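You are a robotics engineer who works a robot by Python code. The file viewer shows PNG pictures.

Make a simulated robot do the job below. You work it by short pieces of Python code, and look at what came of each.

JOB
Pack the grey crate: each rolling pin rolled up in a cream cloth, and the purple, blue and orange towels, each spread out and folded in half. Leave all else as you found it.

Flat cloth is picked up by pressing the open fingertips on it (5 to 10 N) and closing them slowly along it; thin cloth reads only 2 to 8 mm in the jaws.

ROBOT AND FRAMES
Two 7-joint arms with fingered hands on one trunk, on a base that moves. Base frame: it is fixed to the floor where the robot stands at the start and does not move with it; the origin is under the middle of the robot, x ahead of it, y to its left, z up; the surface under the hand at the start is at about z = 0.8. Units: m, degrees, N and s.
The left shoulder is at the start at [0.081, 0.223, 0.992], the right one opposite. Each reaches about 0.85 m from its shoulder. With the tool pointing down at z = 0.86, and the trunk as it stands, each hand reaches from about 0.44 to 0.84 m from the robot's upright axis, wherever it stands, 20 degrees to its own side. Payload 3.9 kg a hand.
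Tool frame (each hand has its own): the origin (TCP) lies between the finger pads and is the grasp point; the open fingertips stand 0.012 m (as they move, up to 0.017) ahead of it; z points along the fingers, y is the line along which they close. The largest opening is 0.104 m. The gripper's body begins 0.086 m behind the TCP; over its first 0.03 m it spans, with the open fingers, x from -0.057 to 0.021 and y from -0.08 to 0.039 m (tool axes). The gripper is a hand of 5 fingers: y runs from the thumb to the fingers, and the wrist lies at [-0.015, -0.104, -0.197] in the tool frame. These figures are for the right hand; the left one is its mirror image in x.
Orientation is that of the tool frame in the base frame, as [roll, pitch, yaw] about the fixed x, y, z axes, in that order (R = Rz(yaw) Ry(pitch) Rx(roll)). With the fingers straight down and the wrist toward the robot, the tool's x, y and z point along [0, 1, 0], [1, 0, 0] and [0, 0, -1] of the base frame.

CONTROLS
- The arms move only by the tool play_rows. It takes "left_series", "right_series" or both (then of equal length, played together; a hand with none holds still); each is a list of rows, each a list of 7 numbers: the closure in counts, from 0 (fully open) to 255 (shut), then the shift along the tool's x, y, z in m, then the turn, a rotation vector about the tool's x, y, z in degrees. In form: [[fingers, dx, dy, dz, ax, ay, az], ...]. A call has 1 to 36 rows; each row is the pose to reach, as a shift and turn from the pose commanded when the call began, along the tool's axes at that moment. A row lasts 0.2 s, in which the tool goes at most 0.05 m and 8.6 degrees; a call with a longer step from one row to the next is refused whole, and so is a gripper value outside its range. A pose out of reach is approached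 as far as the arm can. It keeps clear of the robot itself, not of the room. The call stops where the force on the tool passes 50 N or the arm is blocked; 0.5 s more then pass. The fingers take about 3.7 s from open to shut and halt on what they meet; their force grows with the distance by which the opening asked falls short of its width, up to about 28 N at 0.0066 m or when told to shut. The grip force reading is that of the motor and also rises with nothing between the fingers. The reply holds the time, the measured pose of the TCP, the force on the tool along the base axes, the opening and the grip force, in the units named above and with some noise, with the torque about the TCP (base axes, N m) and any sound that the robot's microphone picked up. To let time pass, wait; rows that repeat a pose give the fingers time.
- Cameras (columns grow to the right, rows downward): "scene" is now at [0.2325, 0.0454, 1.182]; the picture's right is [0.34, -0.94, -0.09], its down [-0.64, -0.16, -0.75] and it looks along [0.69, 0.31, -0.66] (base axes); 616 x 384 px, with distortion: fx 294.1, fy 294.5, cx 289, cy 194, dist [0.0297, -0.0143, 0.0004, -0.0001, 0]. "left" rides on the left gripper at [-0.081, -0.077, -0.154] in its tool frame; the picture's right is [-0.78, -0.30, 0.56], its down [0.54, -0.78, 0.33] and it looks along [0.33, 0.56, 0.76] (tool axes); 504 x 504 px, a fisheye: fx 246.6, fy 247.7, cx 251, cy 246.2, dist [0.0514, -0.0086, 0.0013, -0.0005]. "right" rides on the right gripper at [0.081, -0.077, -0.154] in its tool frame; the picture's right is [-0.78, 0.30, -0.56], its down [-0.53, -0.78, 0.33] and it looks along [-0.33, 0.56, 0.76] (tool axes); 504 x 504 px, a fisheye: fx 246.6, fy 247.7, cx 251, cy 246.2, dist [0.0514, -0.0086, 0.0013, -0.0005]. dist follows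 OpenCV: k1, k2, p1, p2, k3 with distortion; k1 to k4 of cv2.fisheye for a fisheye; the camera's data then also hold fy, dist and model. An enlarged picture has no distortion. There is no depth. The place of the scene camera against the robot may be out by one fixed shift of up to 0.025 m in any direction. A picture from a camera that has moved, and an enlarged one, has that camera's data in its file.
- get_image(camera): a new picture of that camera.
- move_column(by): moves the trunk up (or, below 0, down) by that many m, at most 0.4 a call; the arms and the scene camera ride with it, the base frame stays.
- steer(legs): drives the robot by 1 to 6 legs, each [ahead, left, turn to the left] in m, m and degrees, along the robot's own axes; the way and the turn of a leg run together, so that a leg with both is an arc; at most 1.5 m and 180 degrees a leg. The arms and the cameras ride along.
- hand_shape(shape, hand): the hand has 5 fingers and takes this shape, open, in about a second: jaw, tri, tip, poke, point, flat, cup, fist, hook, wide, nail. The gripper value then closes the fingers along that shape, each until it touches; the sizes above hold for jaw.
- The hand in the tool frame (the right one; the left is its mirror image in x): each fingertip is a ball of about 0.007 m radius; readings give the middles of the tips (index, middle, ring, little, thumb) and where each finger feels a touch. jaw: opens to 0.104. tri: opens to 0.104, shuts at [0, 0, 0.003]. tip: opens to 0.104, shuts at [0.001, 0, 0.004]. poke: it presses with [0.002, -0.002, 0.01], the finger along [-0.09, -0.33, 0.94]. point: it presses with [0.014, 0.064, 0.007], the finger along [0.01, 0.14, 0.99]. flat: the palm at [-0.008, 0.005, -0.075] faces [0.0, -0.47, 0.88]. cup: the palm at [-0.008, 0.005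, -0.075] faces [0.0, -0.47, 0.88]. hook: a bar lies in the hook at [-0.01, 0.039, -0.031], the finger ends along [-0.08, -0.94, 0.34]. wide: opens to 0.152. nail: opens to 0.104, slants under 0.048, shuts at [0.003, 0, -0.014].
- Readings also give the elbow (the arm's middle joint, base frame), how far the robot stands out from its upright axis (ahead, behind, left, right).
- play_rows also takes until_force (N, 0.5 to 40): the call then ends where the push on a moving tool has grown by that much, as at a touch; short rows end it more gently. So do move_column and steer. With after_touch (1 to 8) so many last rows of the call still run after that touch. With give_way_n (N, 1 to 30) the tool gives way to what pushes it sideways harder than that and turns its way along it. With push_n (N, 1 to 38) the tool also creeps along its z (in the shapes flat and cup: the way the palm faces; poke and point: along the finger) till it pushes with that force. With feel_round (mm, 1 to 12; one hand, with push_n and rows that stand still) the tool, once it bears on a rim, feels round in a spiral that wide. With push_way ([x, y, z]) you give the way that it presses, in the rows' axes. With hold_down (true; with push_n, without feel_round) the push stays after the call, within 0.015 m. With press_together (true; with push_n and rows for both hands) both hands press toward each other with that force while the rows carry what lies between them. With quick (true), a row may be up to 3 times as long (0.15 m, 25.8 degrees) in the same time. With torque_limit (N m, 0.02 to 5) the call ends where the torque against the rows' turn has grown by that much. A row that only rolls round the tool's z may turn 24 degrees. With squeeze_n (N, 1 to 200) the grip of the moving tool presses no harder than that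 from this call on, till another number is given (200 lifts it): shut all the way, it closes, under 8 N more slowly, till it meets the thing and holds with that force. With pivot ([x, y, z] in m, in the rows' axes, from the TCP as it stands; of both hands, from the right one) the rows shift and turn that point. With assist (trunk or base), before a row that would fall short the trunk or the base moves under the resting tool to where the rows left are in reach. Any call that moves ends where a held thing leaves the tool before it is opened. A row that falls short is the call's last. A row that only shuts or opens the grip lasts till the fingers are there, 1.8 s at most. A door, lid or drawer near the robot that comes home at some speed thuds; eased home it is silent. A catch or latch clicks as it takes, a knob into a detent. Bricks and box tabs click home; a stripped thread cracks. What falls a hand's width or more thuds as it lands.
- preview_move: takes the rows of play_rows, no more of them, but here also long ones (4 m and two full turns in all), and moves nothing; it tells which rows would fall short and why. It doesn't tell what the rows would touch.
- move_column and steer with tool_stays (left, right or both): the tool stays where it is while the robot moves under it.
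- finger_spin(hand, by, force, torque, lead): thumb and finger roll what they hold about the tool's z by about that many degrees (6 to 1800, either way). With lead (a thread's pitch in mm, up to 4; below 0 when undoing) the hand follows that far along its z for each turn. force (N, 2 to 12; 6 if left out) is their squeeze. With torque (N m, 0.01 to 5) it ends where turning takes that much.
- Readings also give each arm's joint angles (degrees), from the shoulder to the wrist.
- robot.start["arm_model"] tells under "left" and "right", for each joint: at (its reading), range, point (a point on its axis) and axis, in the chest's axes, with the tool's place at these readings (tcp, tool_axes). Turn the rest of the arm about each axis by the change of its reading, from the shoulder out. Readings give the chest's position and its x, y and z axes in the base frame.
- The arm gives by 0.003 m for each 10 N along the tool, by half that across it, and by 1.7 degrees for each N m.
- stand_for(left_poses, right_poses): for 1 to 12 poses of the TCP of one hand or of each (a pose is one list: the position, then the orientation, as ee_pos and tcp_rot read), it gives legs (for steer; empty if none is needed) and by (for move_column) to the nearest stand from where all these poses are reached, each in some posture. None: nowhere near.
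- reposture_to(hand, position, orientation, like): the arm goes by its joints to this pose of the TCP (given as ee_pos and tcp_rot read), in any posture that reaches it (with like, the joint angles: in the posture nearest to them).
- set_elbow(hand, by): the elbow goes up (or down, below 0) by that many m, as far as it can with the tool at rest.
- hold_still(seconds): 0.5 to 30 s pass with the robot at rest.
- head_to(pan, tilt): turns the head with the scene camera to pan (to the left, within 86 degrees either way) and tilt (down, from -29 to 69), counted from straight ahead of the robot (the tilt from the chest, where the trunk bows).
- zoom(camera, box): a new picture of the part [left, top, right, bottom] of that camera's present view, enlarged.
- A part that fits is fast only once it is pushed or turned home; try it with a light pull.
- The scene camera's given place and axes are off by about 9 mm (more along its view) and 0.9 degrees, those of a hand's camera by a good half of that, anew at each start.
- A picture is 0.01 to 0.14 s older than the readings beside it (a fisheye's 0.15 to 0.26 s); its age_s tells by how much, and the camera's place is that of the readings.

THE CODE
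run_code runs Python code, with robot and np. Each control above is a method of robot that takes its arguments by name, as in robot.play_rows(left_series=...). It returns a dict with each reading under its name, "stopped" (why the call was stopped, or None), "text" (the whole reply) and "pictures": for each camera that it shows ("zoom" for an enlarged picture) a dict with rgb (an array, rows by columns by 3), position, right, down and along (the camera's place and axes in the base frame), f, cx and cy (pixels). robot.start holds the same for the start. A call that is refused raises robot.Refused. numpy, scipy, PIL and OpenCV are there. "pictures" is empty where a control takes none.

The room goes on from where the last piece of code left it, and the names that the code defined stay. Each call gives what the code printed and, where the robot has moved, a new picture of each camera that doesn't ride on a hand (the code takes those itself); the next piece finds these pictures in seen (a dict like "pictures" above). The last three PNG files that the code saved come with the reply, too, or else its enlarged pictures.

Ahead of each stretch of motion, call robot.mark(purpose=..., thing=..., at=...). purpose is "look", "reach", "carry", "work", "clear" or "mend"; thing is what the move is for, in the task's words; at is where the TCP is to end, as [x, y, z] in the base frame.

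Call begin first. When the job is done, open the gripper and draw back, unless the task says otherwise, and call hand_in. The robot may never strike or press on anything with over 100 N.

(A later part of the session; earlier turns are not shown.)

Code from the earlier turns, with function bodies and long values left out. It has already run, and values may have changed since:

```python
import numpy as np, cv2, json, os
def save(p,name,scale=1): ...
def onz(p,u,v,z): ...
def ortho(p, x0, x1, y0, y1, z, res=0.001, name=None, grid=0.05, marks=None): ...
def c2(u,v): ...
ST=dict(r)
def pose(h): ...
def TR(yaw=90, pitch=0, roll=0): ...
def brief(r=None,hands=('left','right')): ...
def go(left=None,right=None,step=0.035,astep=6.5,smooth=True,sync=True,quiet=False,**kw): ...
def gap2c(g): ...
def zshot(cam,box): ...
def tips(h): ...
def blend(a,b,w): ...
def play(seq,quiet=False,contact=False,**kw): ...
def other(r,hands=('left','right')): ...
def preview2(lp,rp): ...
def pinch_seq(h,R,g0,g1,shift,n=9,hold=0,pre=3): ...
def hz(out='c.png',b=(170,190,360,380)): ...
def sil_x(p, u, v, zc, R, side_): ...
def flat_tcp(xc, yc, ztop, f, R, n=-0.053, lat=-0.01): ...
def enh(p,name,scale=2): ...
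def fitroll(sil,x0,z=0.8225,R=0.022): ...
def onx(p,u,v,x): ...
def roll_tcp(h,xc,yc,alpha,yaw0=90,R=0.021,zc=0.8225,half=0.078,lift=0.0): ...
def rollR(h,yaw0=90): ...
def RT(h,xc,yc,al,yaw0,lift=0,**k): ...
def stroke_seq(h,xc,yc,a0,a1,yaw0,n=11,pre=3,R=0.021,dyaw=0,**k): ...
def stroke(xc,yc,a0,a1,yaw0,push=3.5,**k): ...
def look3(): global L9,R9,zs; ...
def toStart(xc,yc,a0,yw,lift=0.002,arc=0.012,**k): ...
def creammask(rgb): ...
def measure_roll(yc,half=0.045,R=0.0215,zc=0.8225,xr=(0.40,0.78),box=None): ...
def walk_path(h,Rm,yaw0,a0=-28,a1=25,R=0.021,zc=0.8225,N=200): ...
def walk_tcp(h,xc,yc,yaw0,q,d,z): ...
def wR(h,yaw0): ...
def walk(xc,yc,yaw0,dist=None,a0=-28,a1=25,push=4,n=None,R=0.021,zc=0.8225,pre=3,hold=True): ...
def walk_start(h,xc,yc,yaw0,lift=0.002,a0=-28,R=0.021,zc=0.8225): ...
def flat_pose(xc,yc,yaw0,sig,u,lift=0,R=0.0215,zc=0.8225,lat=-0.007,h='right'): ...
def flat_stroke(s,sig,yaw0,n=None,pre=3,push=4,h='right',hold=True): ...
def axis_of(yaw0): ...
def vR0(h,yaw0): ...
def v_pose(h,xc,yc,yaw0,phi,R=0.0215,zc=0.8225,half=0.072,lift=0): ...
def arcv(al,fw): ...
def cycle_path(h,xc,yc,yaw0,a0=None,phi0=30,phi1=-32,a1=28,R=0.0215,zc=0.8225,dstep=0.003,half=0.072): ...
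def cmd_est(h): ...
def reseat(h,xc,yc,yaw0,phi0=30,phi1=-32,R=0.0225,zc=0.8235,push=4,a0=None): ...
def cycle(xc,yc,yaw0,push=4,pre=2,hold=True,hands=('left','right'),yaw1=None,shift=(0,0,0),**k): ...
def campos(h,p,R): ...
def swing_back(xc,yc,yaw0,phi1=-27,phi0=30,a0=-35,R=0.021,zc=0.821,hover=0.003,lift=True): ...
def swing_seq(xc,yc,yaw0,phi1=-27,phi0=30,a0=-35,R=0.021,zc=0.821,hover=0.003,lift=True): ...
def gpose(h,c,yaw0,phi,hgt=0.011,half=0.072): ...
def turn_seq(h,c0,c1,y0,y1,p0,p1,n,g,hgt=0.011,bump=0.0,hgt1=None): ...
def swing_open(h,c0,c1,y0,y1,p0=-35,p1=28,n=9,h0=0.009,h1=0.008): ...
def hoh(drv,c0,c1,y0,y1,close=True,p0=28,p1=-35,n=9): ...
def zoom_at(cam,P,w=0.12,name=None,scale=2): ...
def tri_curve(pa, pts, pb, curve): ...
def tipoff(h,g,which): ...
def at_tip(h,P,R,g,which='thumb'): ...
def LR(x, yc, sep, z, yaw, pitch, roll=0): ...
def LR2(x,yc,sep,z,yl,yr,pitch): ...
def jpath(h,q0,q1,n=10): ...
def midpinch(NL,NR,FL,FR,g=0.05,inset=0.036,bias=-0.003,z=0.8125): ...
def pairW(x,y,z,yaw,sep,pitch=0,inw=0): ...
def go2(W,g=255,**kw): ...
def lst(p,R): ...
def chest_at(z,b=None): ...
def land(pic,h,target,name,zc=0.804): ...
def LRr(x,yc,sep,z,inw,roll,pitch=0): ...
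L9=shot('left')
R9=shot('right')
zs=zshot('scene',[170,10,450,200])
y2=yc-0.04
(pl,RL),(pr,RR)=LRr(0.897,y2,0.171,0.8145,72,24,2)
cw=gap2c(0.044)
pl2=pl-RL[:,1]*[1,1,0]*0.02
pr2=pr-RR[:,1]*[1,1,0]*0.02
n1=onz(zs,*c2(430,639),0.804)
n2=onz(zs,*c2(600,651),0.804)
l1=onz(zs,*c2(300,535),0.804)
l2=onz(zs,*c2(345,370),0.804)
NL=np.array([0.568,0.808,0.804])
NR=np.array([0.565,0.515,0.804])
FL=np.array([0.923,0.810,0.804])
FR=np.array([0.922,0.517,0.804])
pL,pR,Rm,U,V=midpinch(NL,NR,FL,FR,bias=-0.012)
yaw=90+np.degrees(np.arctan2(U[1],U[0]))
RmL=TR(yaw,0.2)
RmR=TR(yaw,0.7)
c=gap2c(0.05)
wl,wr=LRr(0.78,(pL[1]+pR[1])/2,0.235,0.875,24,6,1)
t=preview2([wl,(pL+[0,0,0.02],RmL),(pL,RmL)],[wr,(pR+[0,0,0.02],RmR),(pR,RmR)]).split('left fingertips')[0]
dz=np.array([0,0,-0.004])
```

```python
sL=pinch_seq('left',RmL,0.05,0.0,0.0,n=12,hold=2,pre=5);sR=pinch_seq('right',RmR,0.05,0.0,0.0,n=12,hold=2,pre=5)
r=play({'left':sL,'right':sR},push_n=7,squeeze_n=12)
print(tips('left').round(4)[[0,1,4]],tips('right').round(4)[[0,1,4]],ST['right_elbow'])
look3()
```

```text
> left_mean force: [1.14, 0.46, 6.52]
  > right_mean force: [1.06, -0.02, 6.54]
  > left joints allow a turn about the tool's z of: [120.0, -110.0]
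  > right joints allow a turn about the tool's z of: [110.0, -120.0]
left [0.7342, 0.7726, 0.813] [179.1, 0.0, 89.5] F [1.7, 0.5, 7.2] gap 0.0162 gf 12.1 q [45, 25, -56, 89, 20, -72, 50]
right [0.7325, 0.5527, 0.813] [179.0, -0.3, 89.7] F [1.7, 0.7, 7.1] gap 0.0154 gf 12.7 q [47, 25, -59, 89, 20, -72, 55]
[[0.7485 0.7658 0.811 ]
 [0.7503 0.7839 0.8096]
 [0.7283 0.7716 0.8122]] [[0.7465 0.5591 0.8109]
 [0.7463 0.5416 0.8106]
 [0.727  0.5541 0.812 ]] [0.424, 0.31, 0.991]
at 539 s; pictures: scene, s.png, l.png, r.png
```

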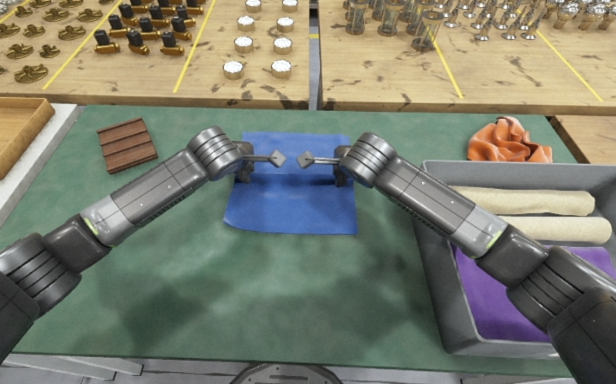

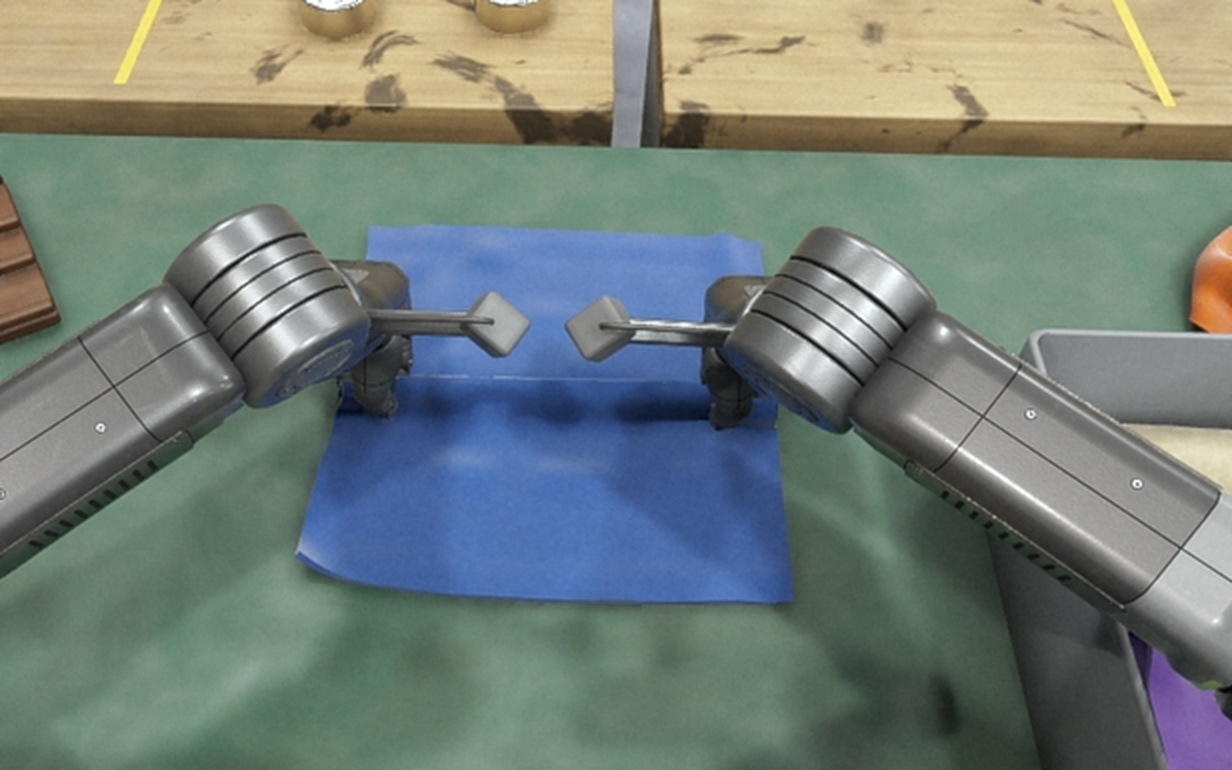

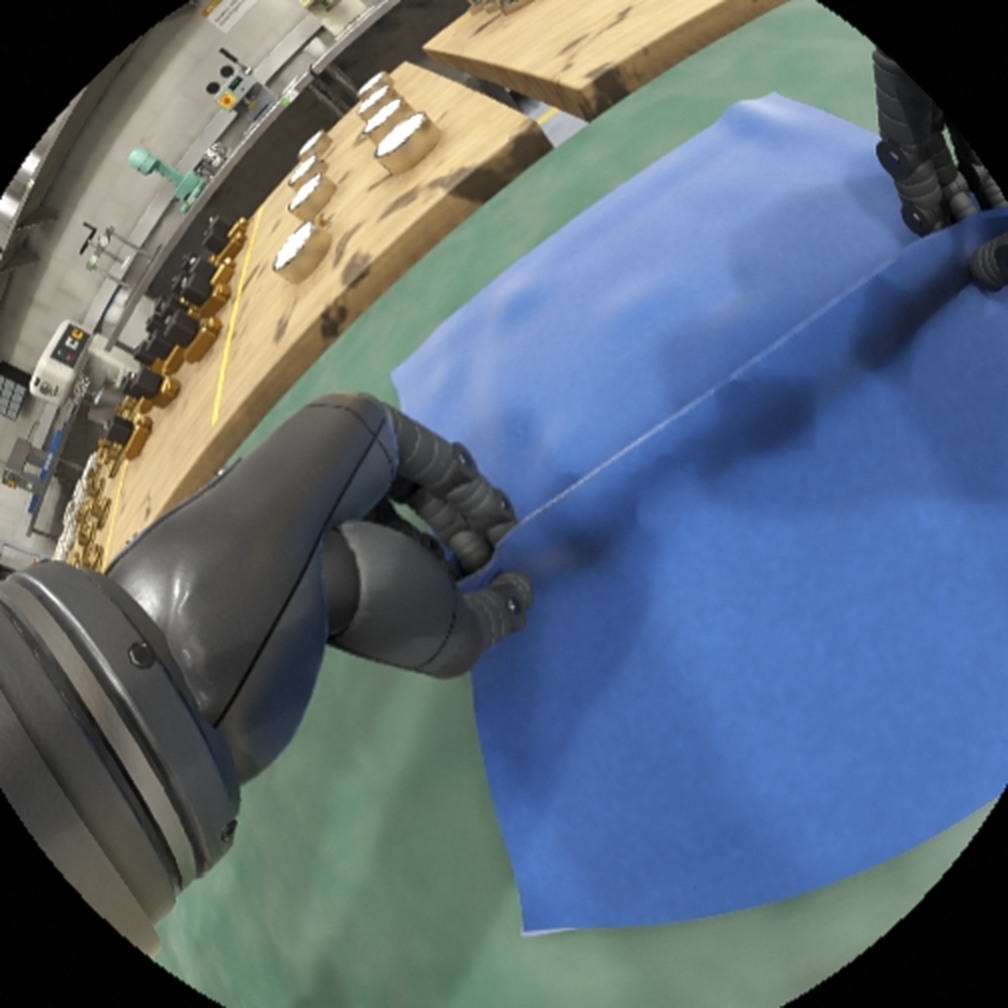

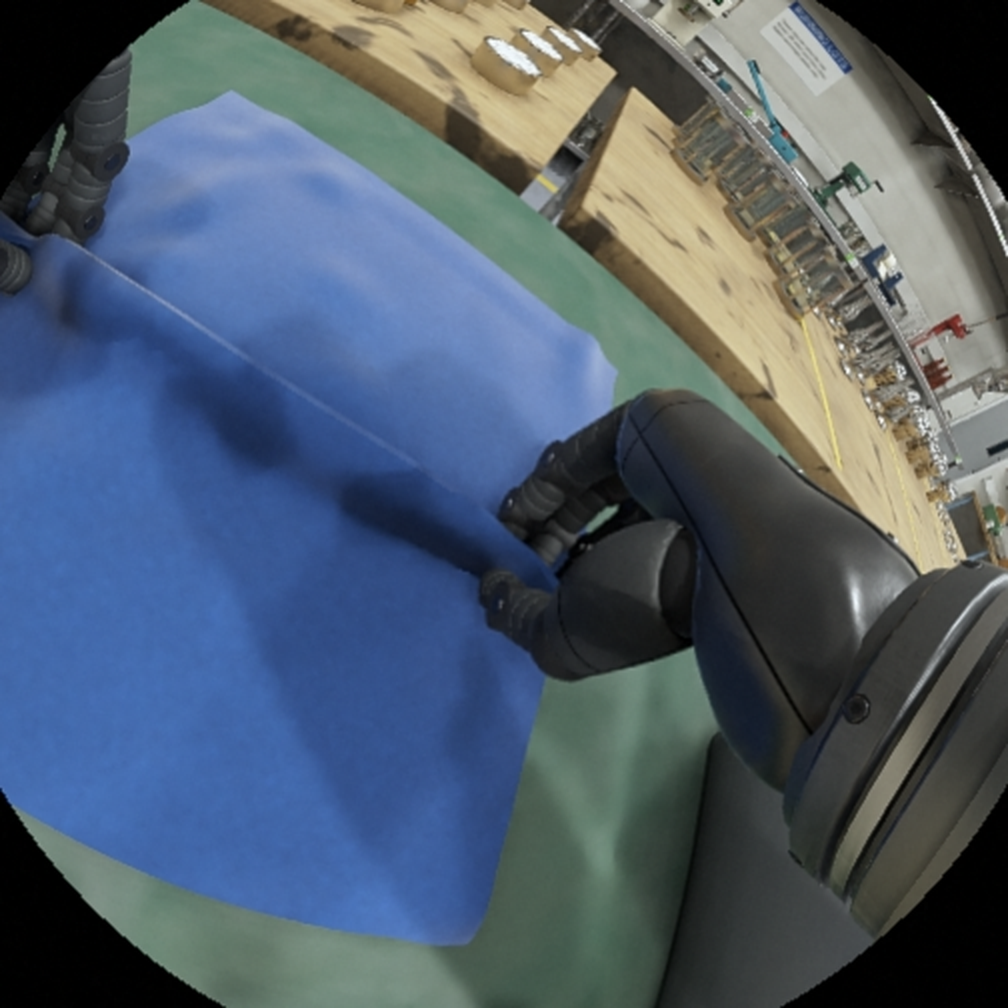

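```python
robot.mark(purpose='work',thing='blue towel',at=[0.58,0.655,1.105])
l0=pose('left')[0];r0=pose('right')[0];sep=np.linalg.norm((l0-r0)[:2]);mid=(l0+r0)/2;s2=sep+0.002;b=ST['robot x, y, heading'];print(sep)
r=go2([(pairW(mid[0],mid[1],0.835,yaw,sep),3),(pairW(mid[0],mid[1],0.88,yaw,sep+0.001),3),(pairW(mid[0]-0.01,mid[1],0.99,90,s2,2),5),(pairW(0.66,b[1],1.07,90,s2,3),4),(pairW(0.575,b[1],1.105,90,s2,4),5)])
print(ST['left_elbow'],ST['right_elbow'])
sh=np.array([b[0]-0.06,b[1]-0.185,0])
W=[pairW(0.44,0.185,1.06,90,s2,3),pairW(0.418,0.185,1.01,90,s2,1),pairW(0.412,0.185,0.99,90,s2,0),pairW(0.49,0.185,0.91,90,s2,-2),pairW(0.549,0.185,0.84,90,s2,-5)]
print(preview2([(w[0][0]+sh,w[0][1]) for w in W],[(w[1][0]+sh,w[1][1]) for w in W]).split('left fingertips')[0])
ZB=[150,110,470,330];look3()
```

```text
0.2199065710705344
  > left joints allow a turn about the tool's z of: [240.0, -130.0]
  > right joints allow a turn about the tool's z of: [120.0, -240.0]
left [0.5744, 0.7658, 1.1006] [176.5, -0.1, 90.1] F [0.6, -0.3, -0.2] gap 0.0106 gf 12.0 q [82, 35, -58, 132, 58, -113, 79]
right [0.575, 0.5428, 1.1001] [176.0, 0.0, 89.9] F [0.4, 0.7, -0.3] gap 0.0148 gf 11.8 q [85, 37, -61, 133, 59, -111, 81]
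   off left [-0.0006  0.0004 -0.0044]
   off right [ 0.     -0.0006 -0.0049]
[0.471, 1.054, 1.164] [0.471, 0.248, 1.175]
every row is in reach
at 545 s; pictures: scene, s.png, l.png, r.png
```

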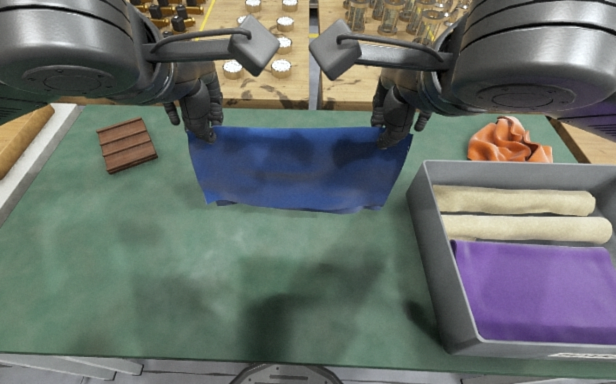

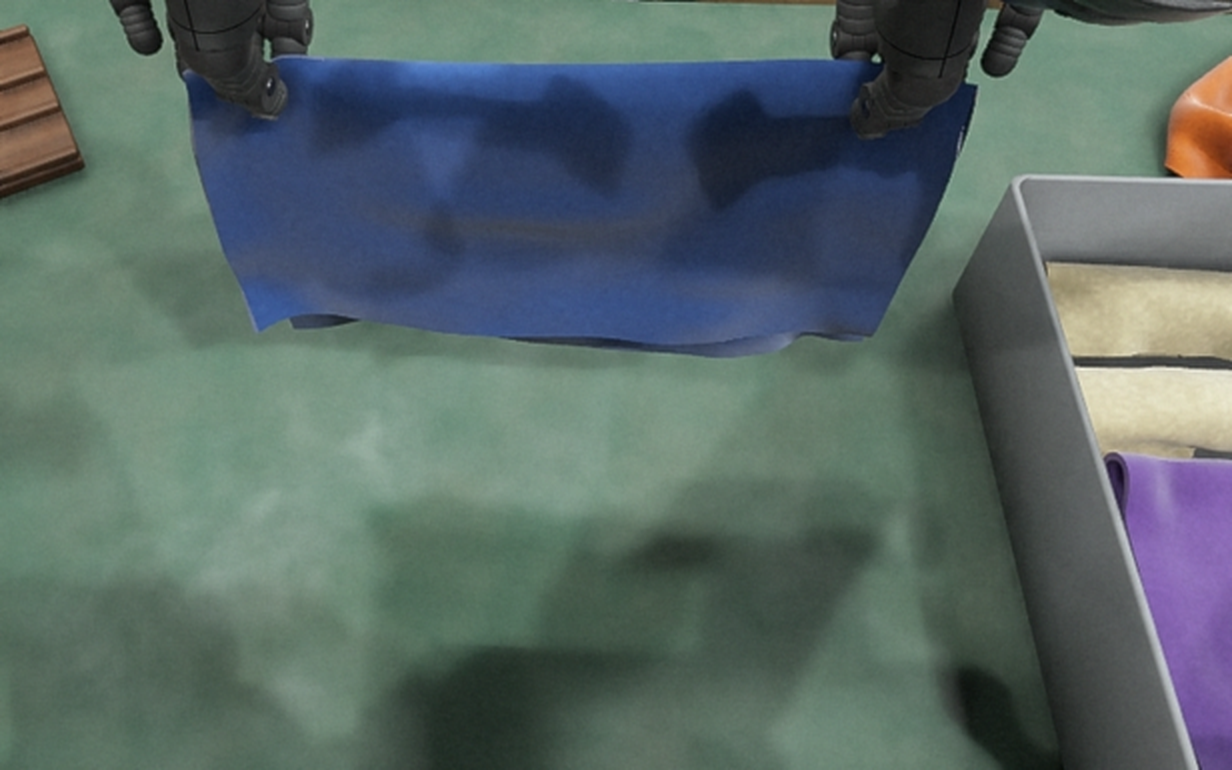

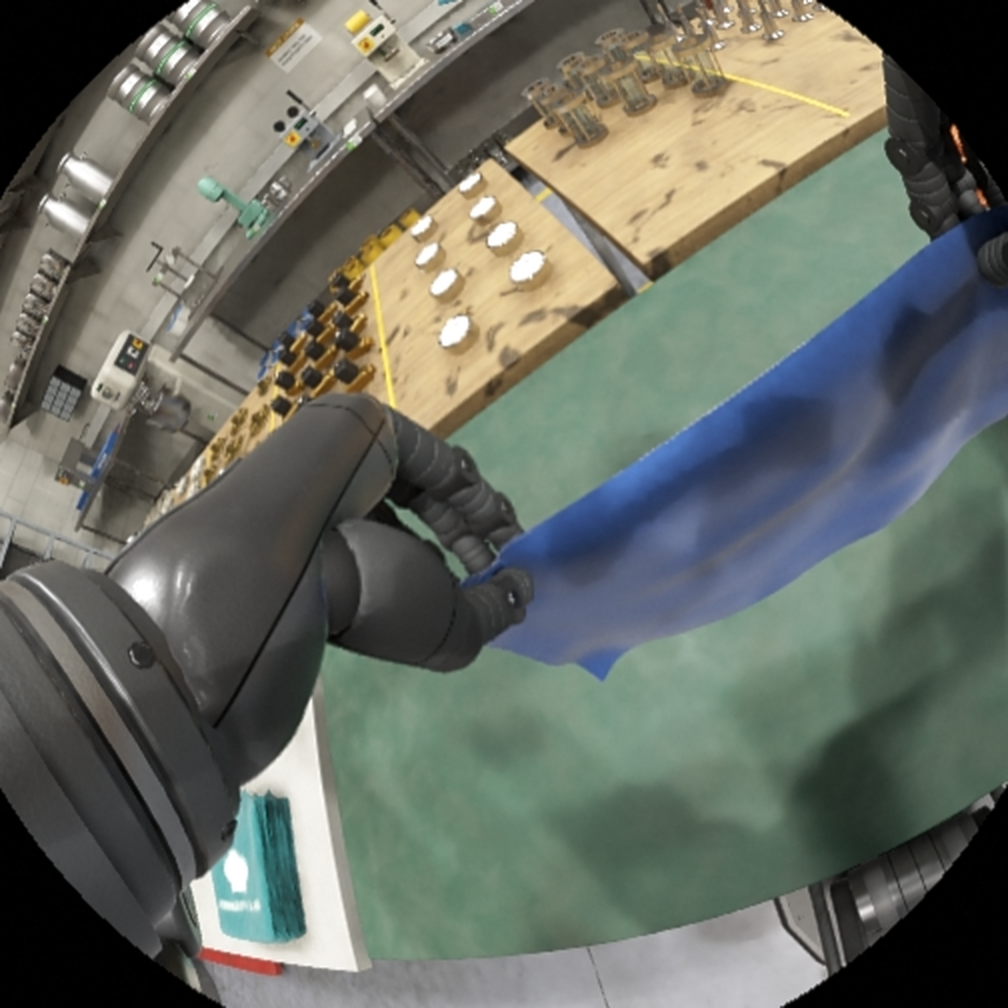

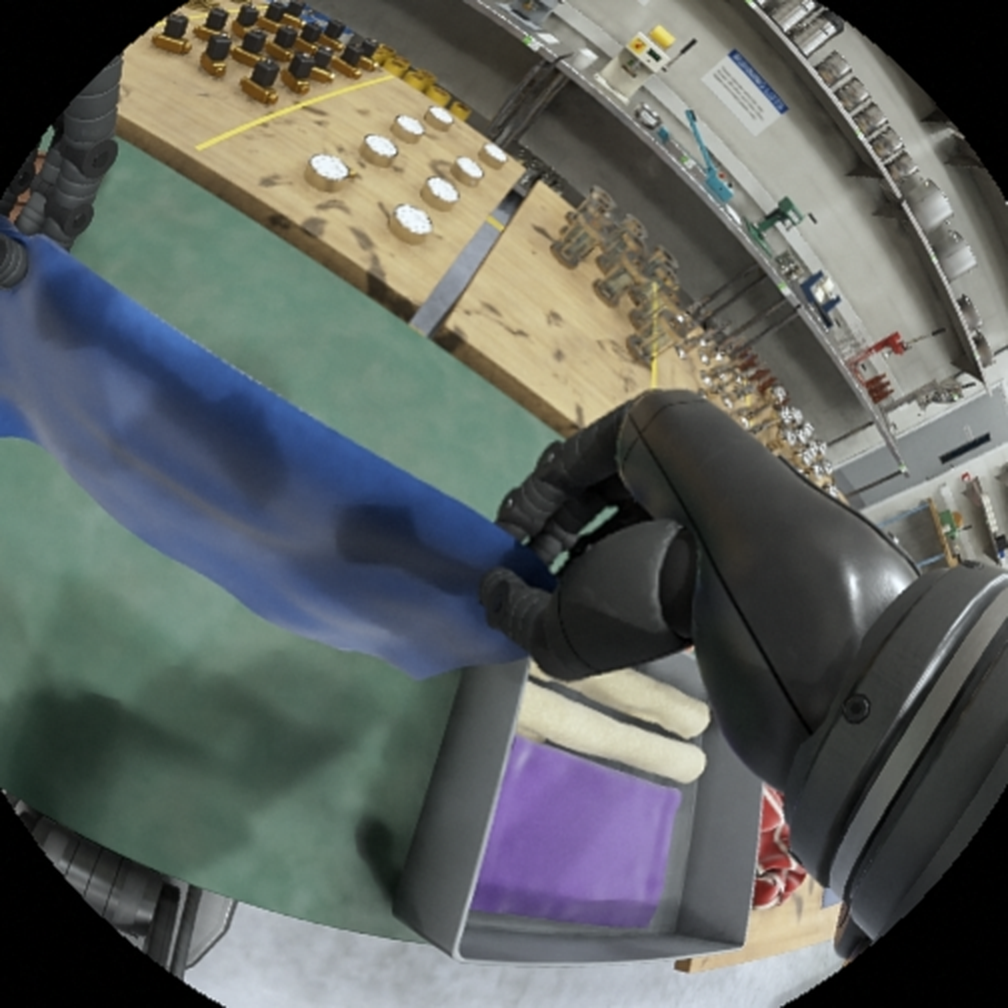

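```python
robot.mark(purpose='carry',thing='blue towel',at=[0.549,0.185,0.84])
b=ST['robot x, y, heading'];th=np.radians(b[2]);d=np.array([0.06-b[0],0.185-b[1]]);d=np.array([np.cos(th)*d[0]+np.sin(th)*d[1],-np.sin(th)*d[0]+np.cos(th)*d[1]])
r=other(robot.steer(legs=[[float(d[0]),float(d[1]),-b[2]]]));brief(r);print(ST['robot x, y, heading'])
look3()
```

```text
left [0.4513, 0.2948, 1.1005] [176.1, 0.0, 89.4] F [0.3, -0.2, 0.0] gap 0.0106 gf 11.6 q [82, 35, -59, 132, 58, -113, 79]
right [0.4483, 0.0718, 1.1005] [176.1, 0.1, 89.2] F [0.3, 0.4, 0.1] gap 0.0148 gf 11.8 q [85, 37, -61, 133, 59, -111, 81]
[0.0594, 0.1881, -0.2]
at 549 s; pictures: scene, s.png, l.png, r.png
```

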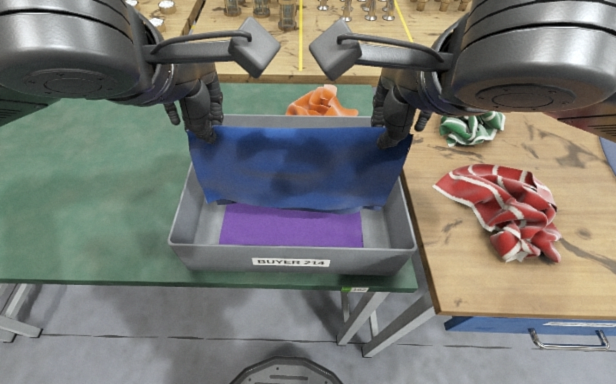

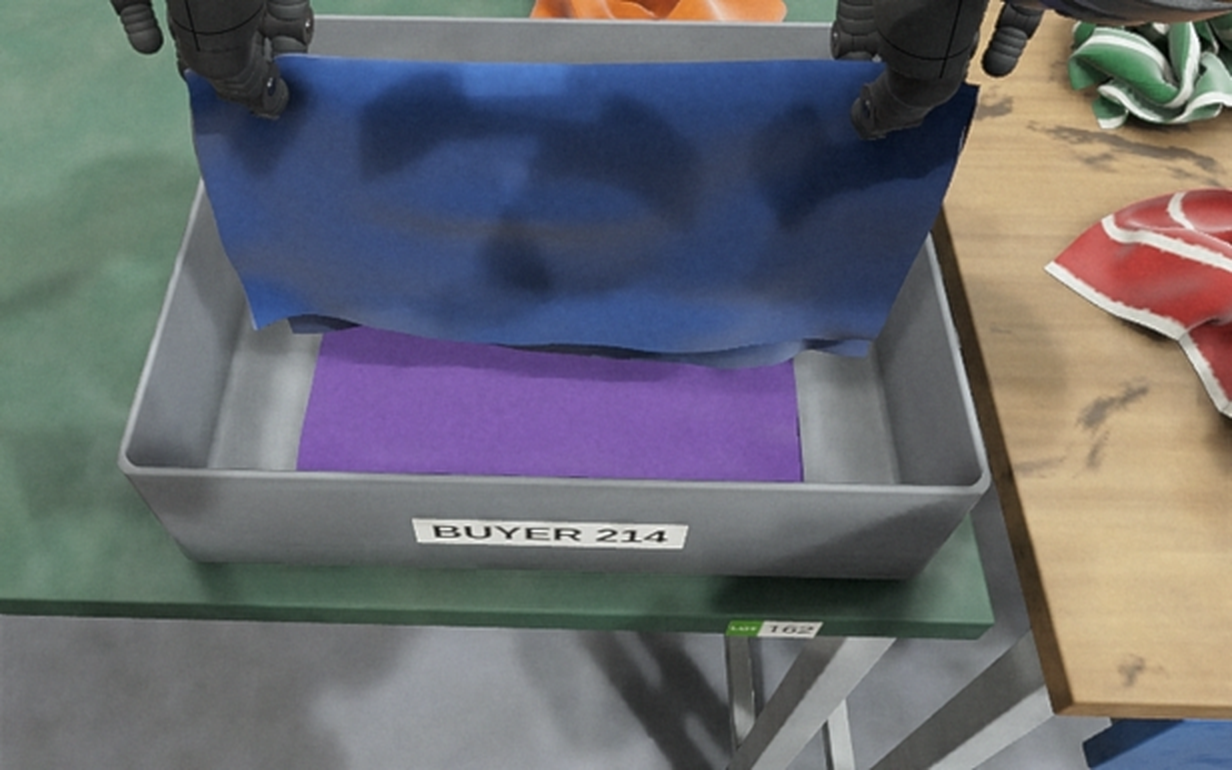

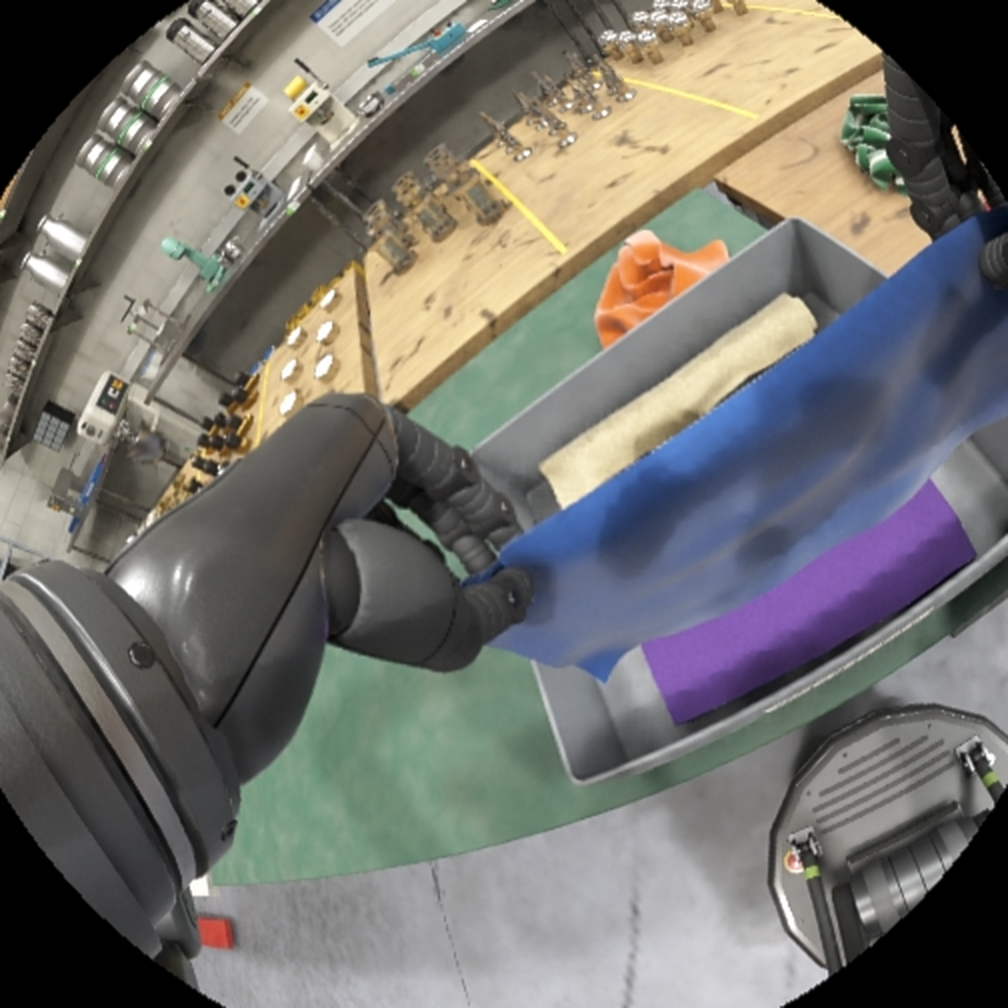

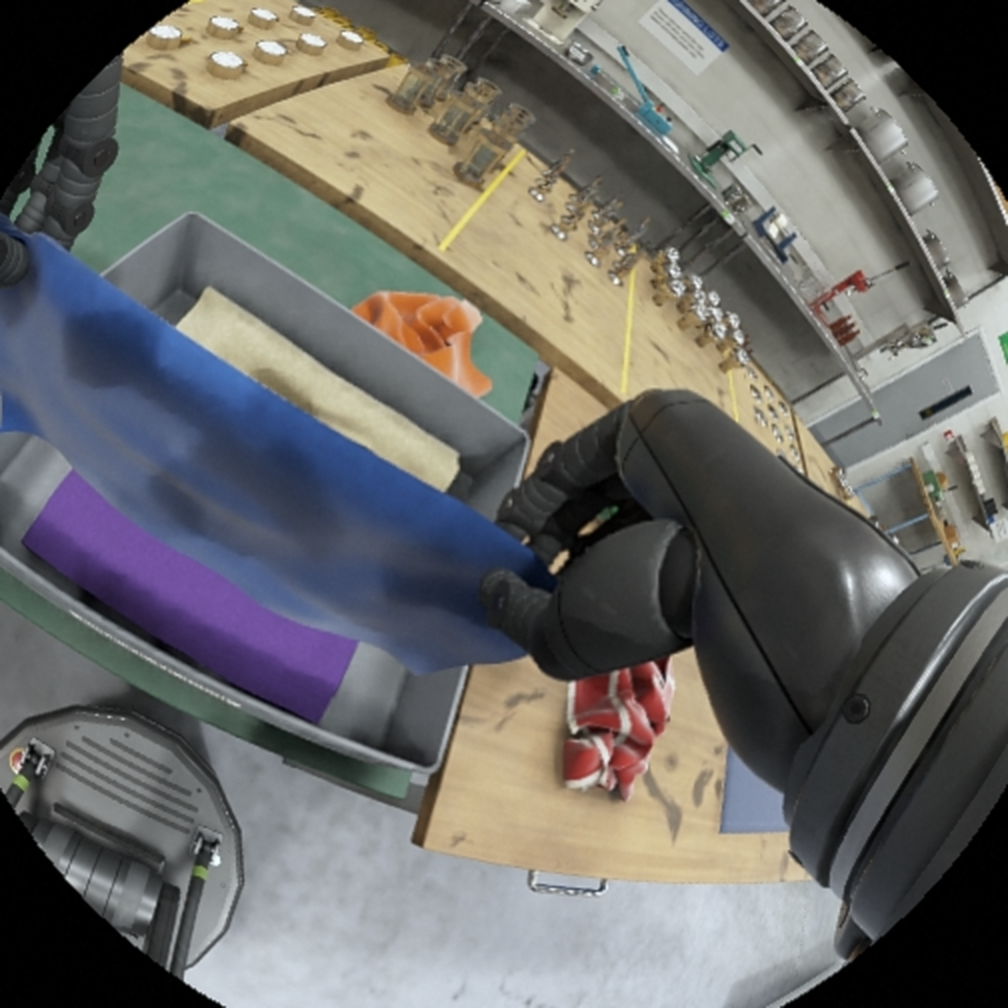

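```python
yc=0.186
r=go2([(pairW(0.438,yc,1.065,90,s2,3),2),(pairW(0.418,yc,1.015,90,s2,1),3),(pairW(0.410,yc,0.995,90,s2,0),2),(pairW(0.442,yc,0.963,90,s2,0),3),(pairW(0.487,yc,0.912,90,s2,-2),4)])
print(ST['left_elbow'],ST['right_elbow'])
a=zshot('left',[235,290,355,410]);b=zshot('right',[150,295,270,415]);save(a,'a.png',2);save(b,'b.png',2)
zs=zshot('scene',ZB);save(zs,'s.png',2)
```

```text
> left joints allow a turn about the tool's z of: [230.0, -90.0]
  > right joints allow a turn about the tool's z of: [100.0, -230.0]
left [0.4876, 0.2954, 0.9118] [-178.0, -0.3, 89.9] F [0.4, 0.0, 0.2] gap 0.0106 gf 12.1 q [74, 41, -87, 122, 39, -85, 83]
right [0.4877, 0.0735, 0.9114] [-178.1, -0.3, 90.1] F [0.1, 0.2, 0.1] gap 0.0148 gf 12.3 q [73, 41, -86, 122, 39, -84, 82]
[0.325, 0.606, 1.12] [0.319, -0.237, 1.118]
at 553 s; pictures: scene, a.png, b.png, s.png
```

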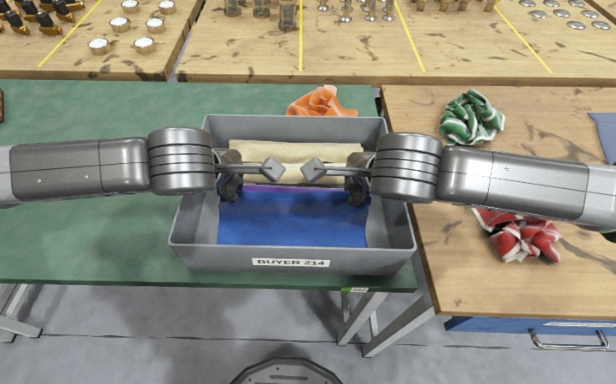

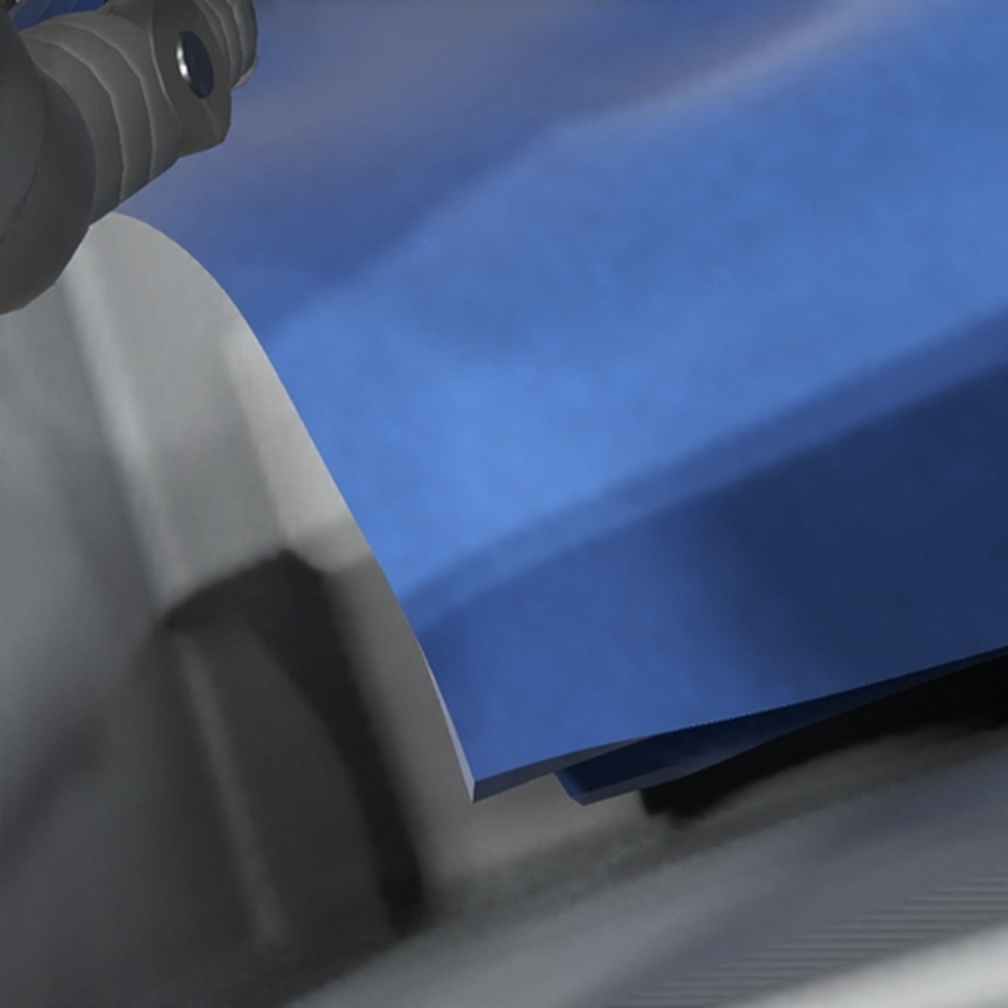

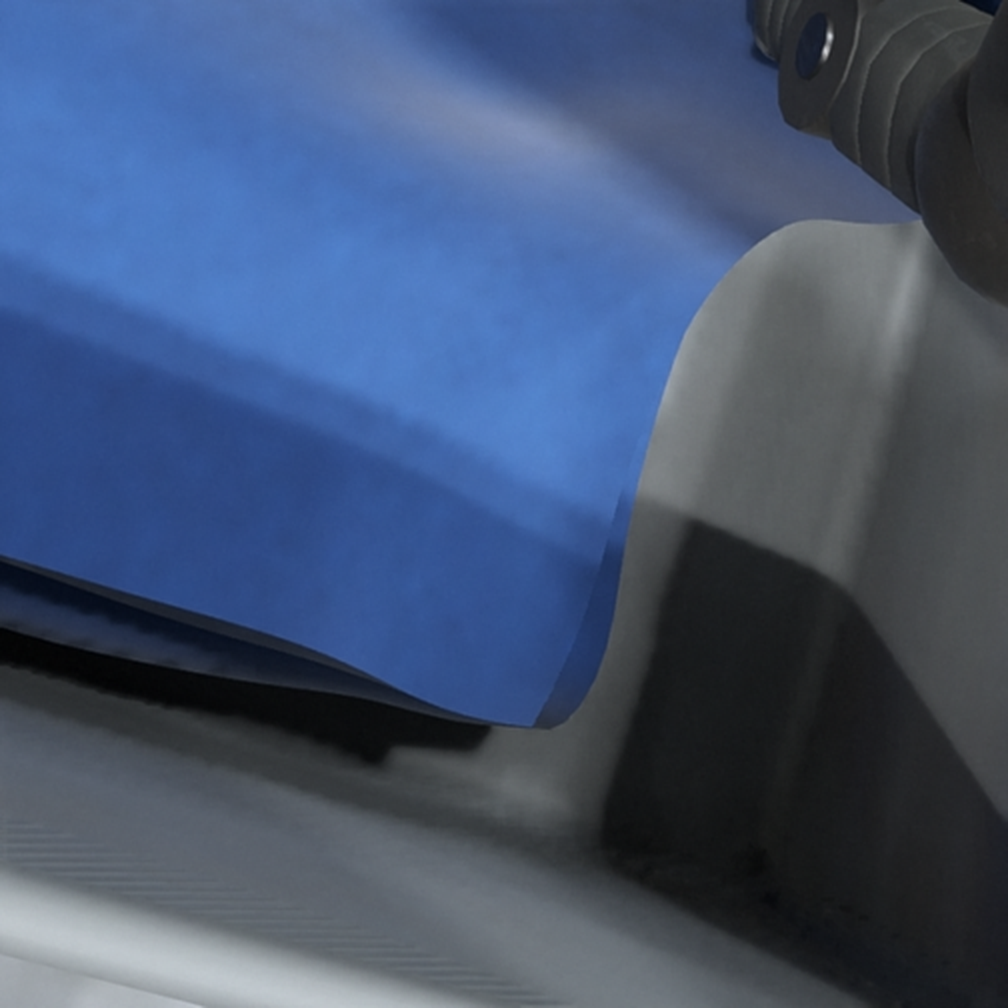

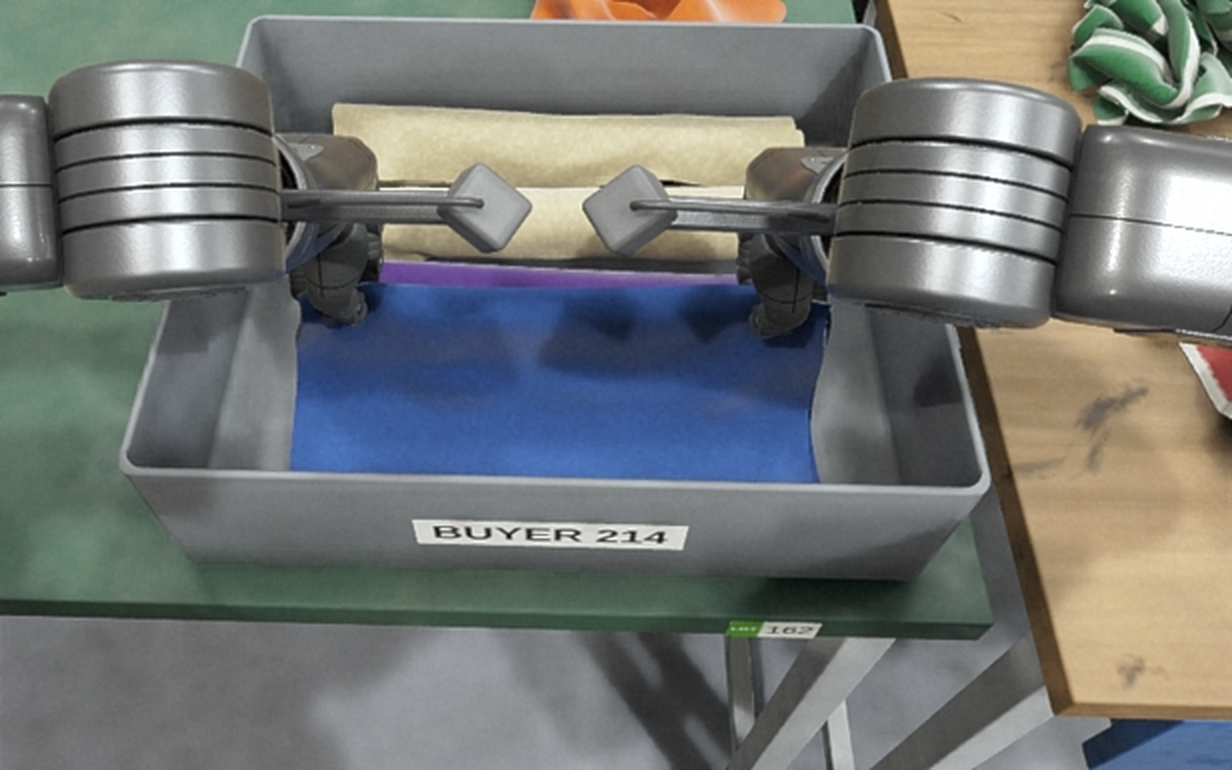

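```python
print(onz(a,*c2(585,802),0.82),onz(b,*c2(535,725),0.825))
r=go2([(pairW(0.525,yc,0.872,90,s2,-4),3),(pairW(0.551,yc,0.846,90,s2,-5),3)])
robot.mark(purpose='clear',thing='blue towel',at=[0.58,0.185,0.98])
c=gap2c(0.028)
r=go2([(pairW(0.552,yc,0.849,90,s2,-4),4,c),(pairW(0.560,yc,0.867,90,s2,-2),3,c),(pairW(0.574,yc,0.90,90,s2,0),3,c),(pairW(0.58,yc,0.985,90,s2+0.01,6),3,gap2c(0.04))])
look3()
```

```text
[0.39813309 0.32355811 0.82      ] [0.40618932 0.03486918 0.825     ]
  > left joints allow a turn about the tool's z of: [190.0, -130.0]
  > right joints allow a turn about the tool's z of: [130.0, -170.0]
left [0.5518, 0.297, 0.8459] [-175.2, 0.1, 89.8] F [0.3, 0.0, 0.2] gap 0.0106 gf 12.2 q [69, 36, -88, 102, 39, -73, 74]
right [0.5512, 0.0749, 0.8464] [-175.2, 0.2, 90.1] F [0.3, -0.1, 0.1] gap 0.0148 gf 12.2 q [69, 35, -88, 102, 39, -73, 74]
  > left joints allow a turn about the tool's z of: [210.0, -120.0]
  > right joints allow a turn about the tool's z of: [120.0, -210.0]
left [0.5803, 0.302, 0.9856] [174.1, 0.2, 90.3] F [0.3, 0.3, 0.5] gap 0.0392 gf 0.1 q [82, 39, -83, 111, 42, -80, 74]
right [0.5807, 0.0692, 0.9852] [174.1, 0.1, 90.0] F [0.6, 0.0, 0.4] gap 0.0389 gf 0.1 q [81, 38, -82, 110, 42, -80, 73]
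at 558 s; pictures: scene, s.png, l.png, r.png
```

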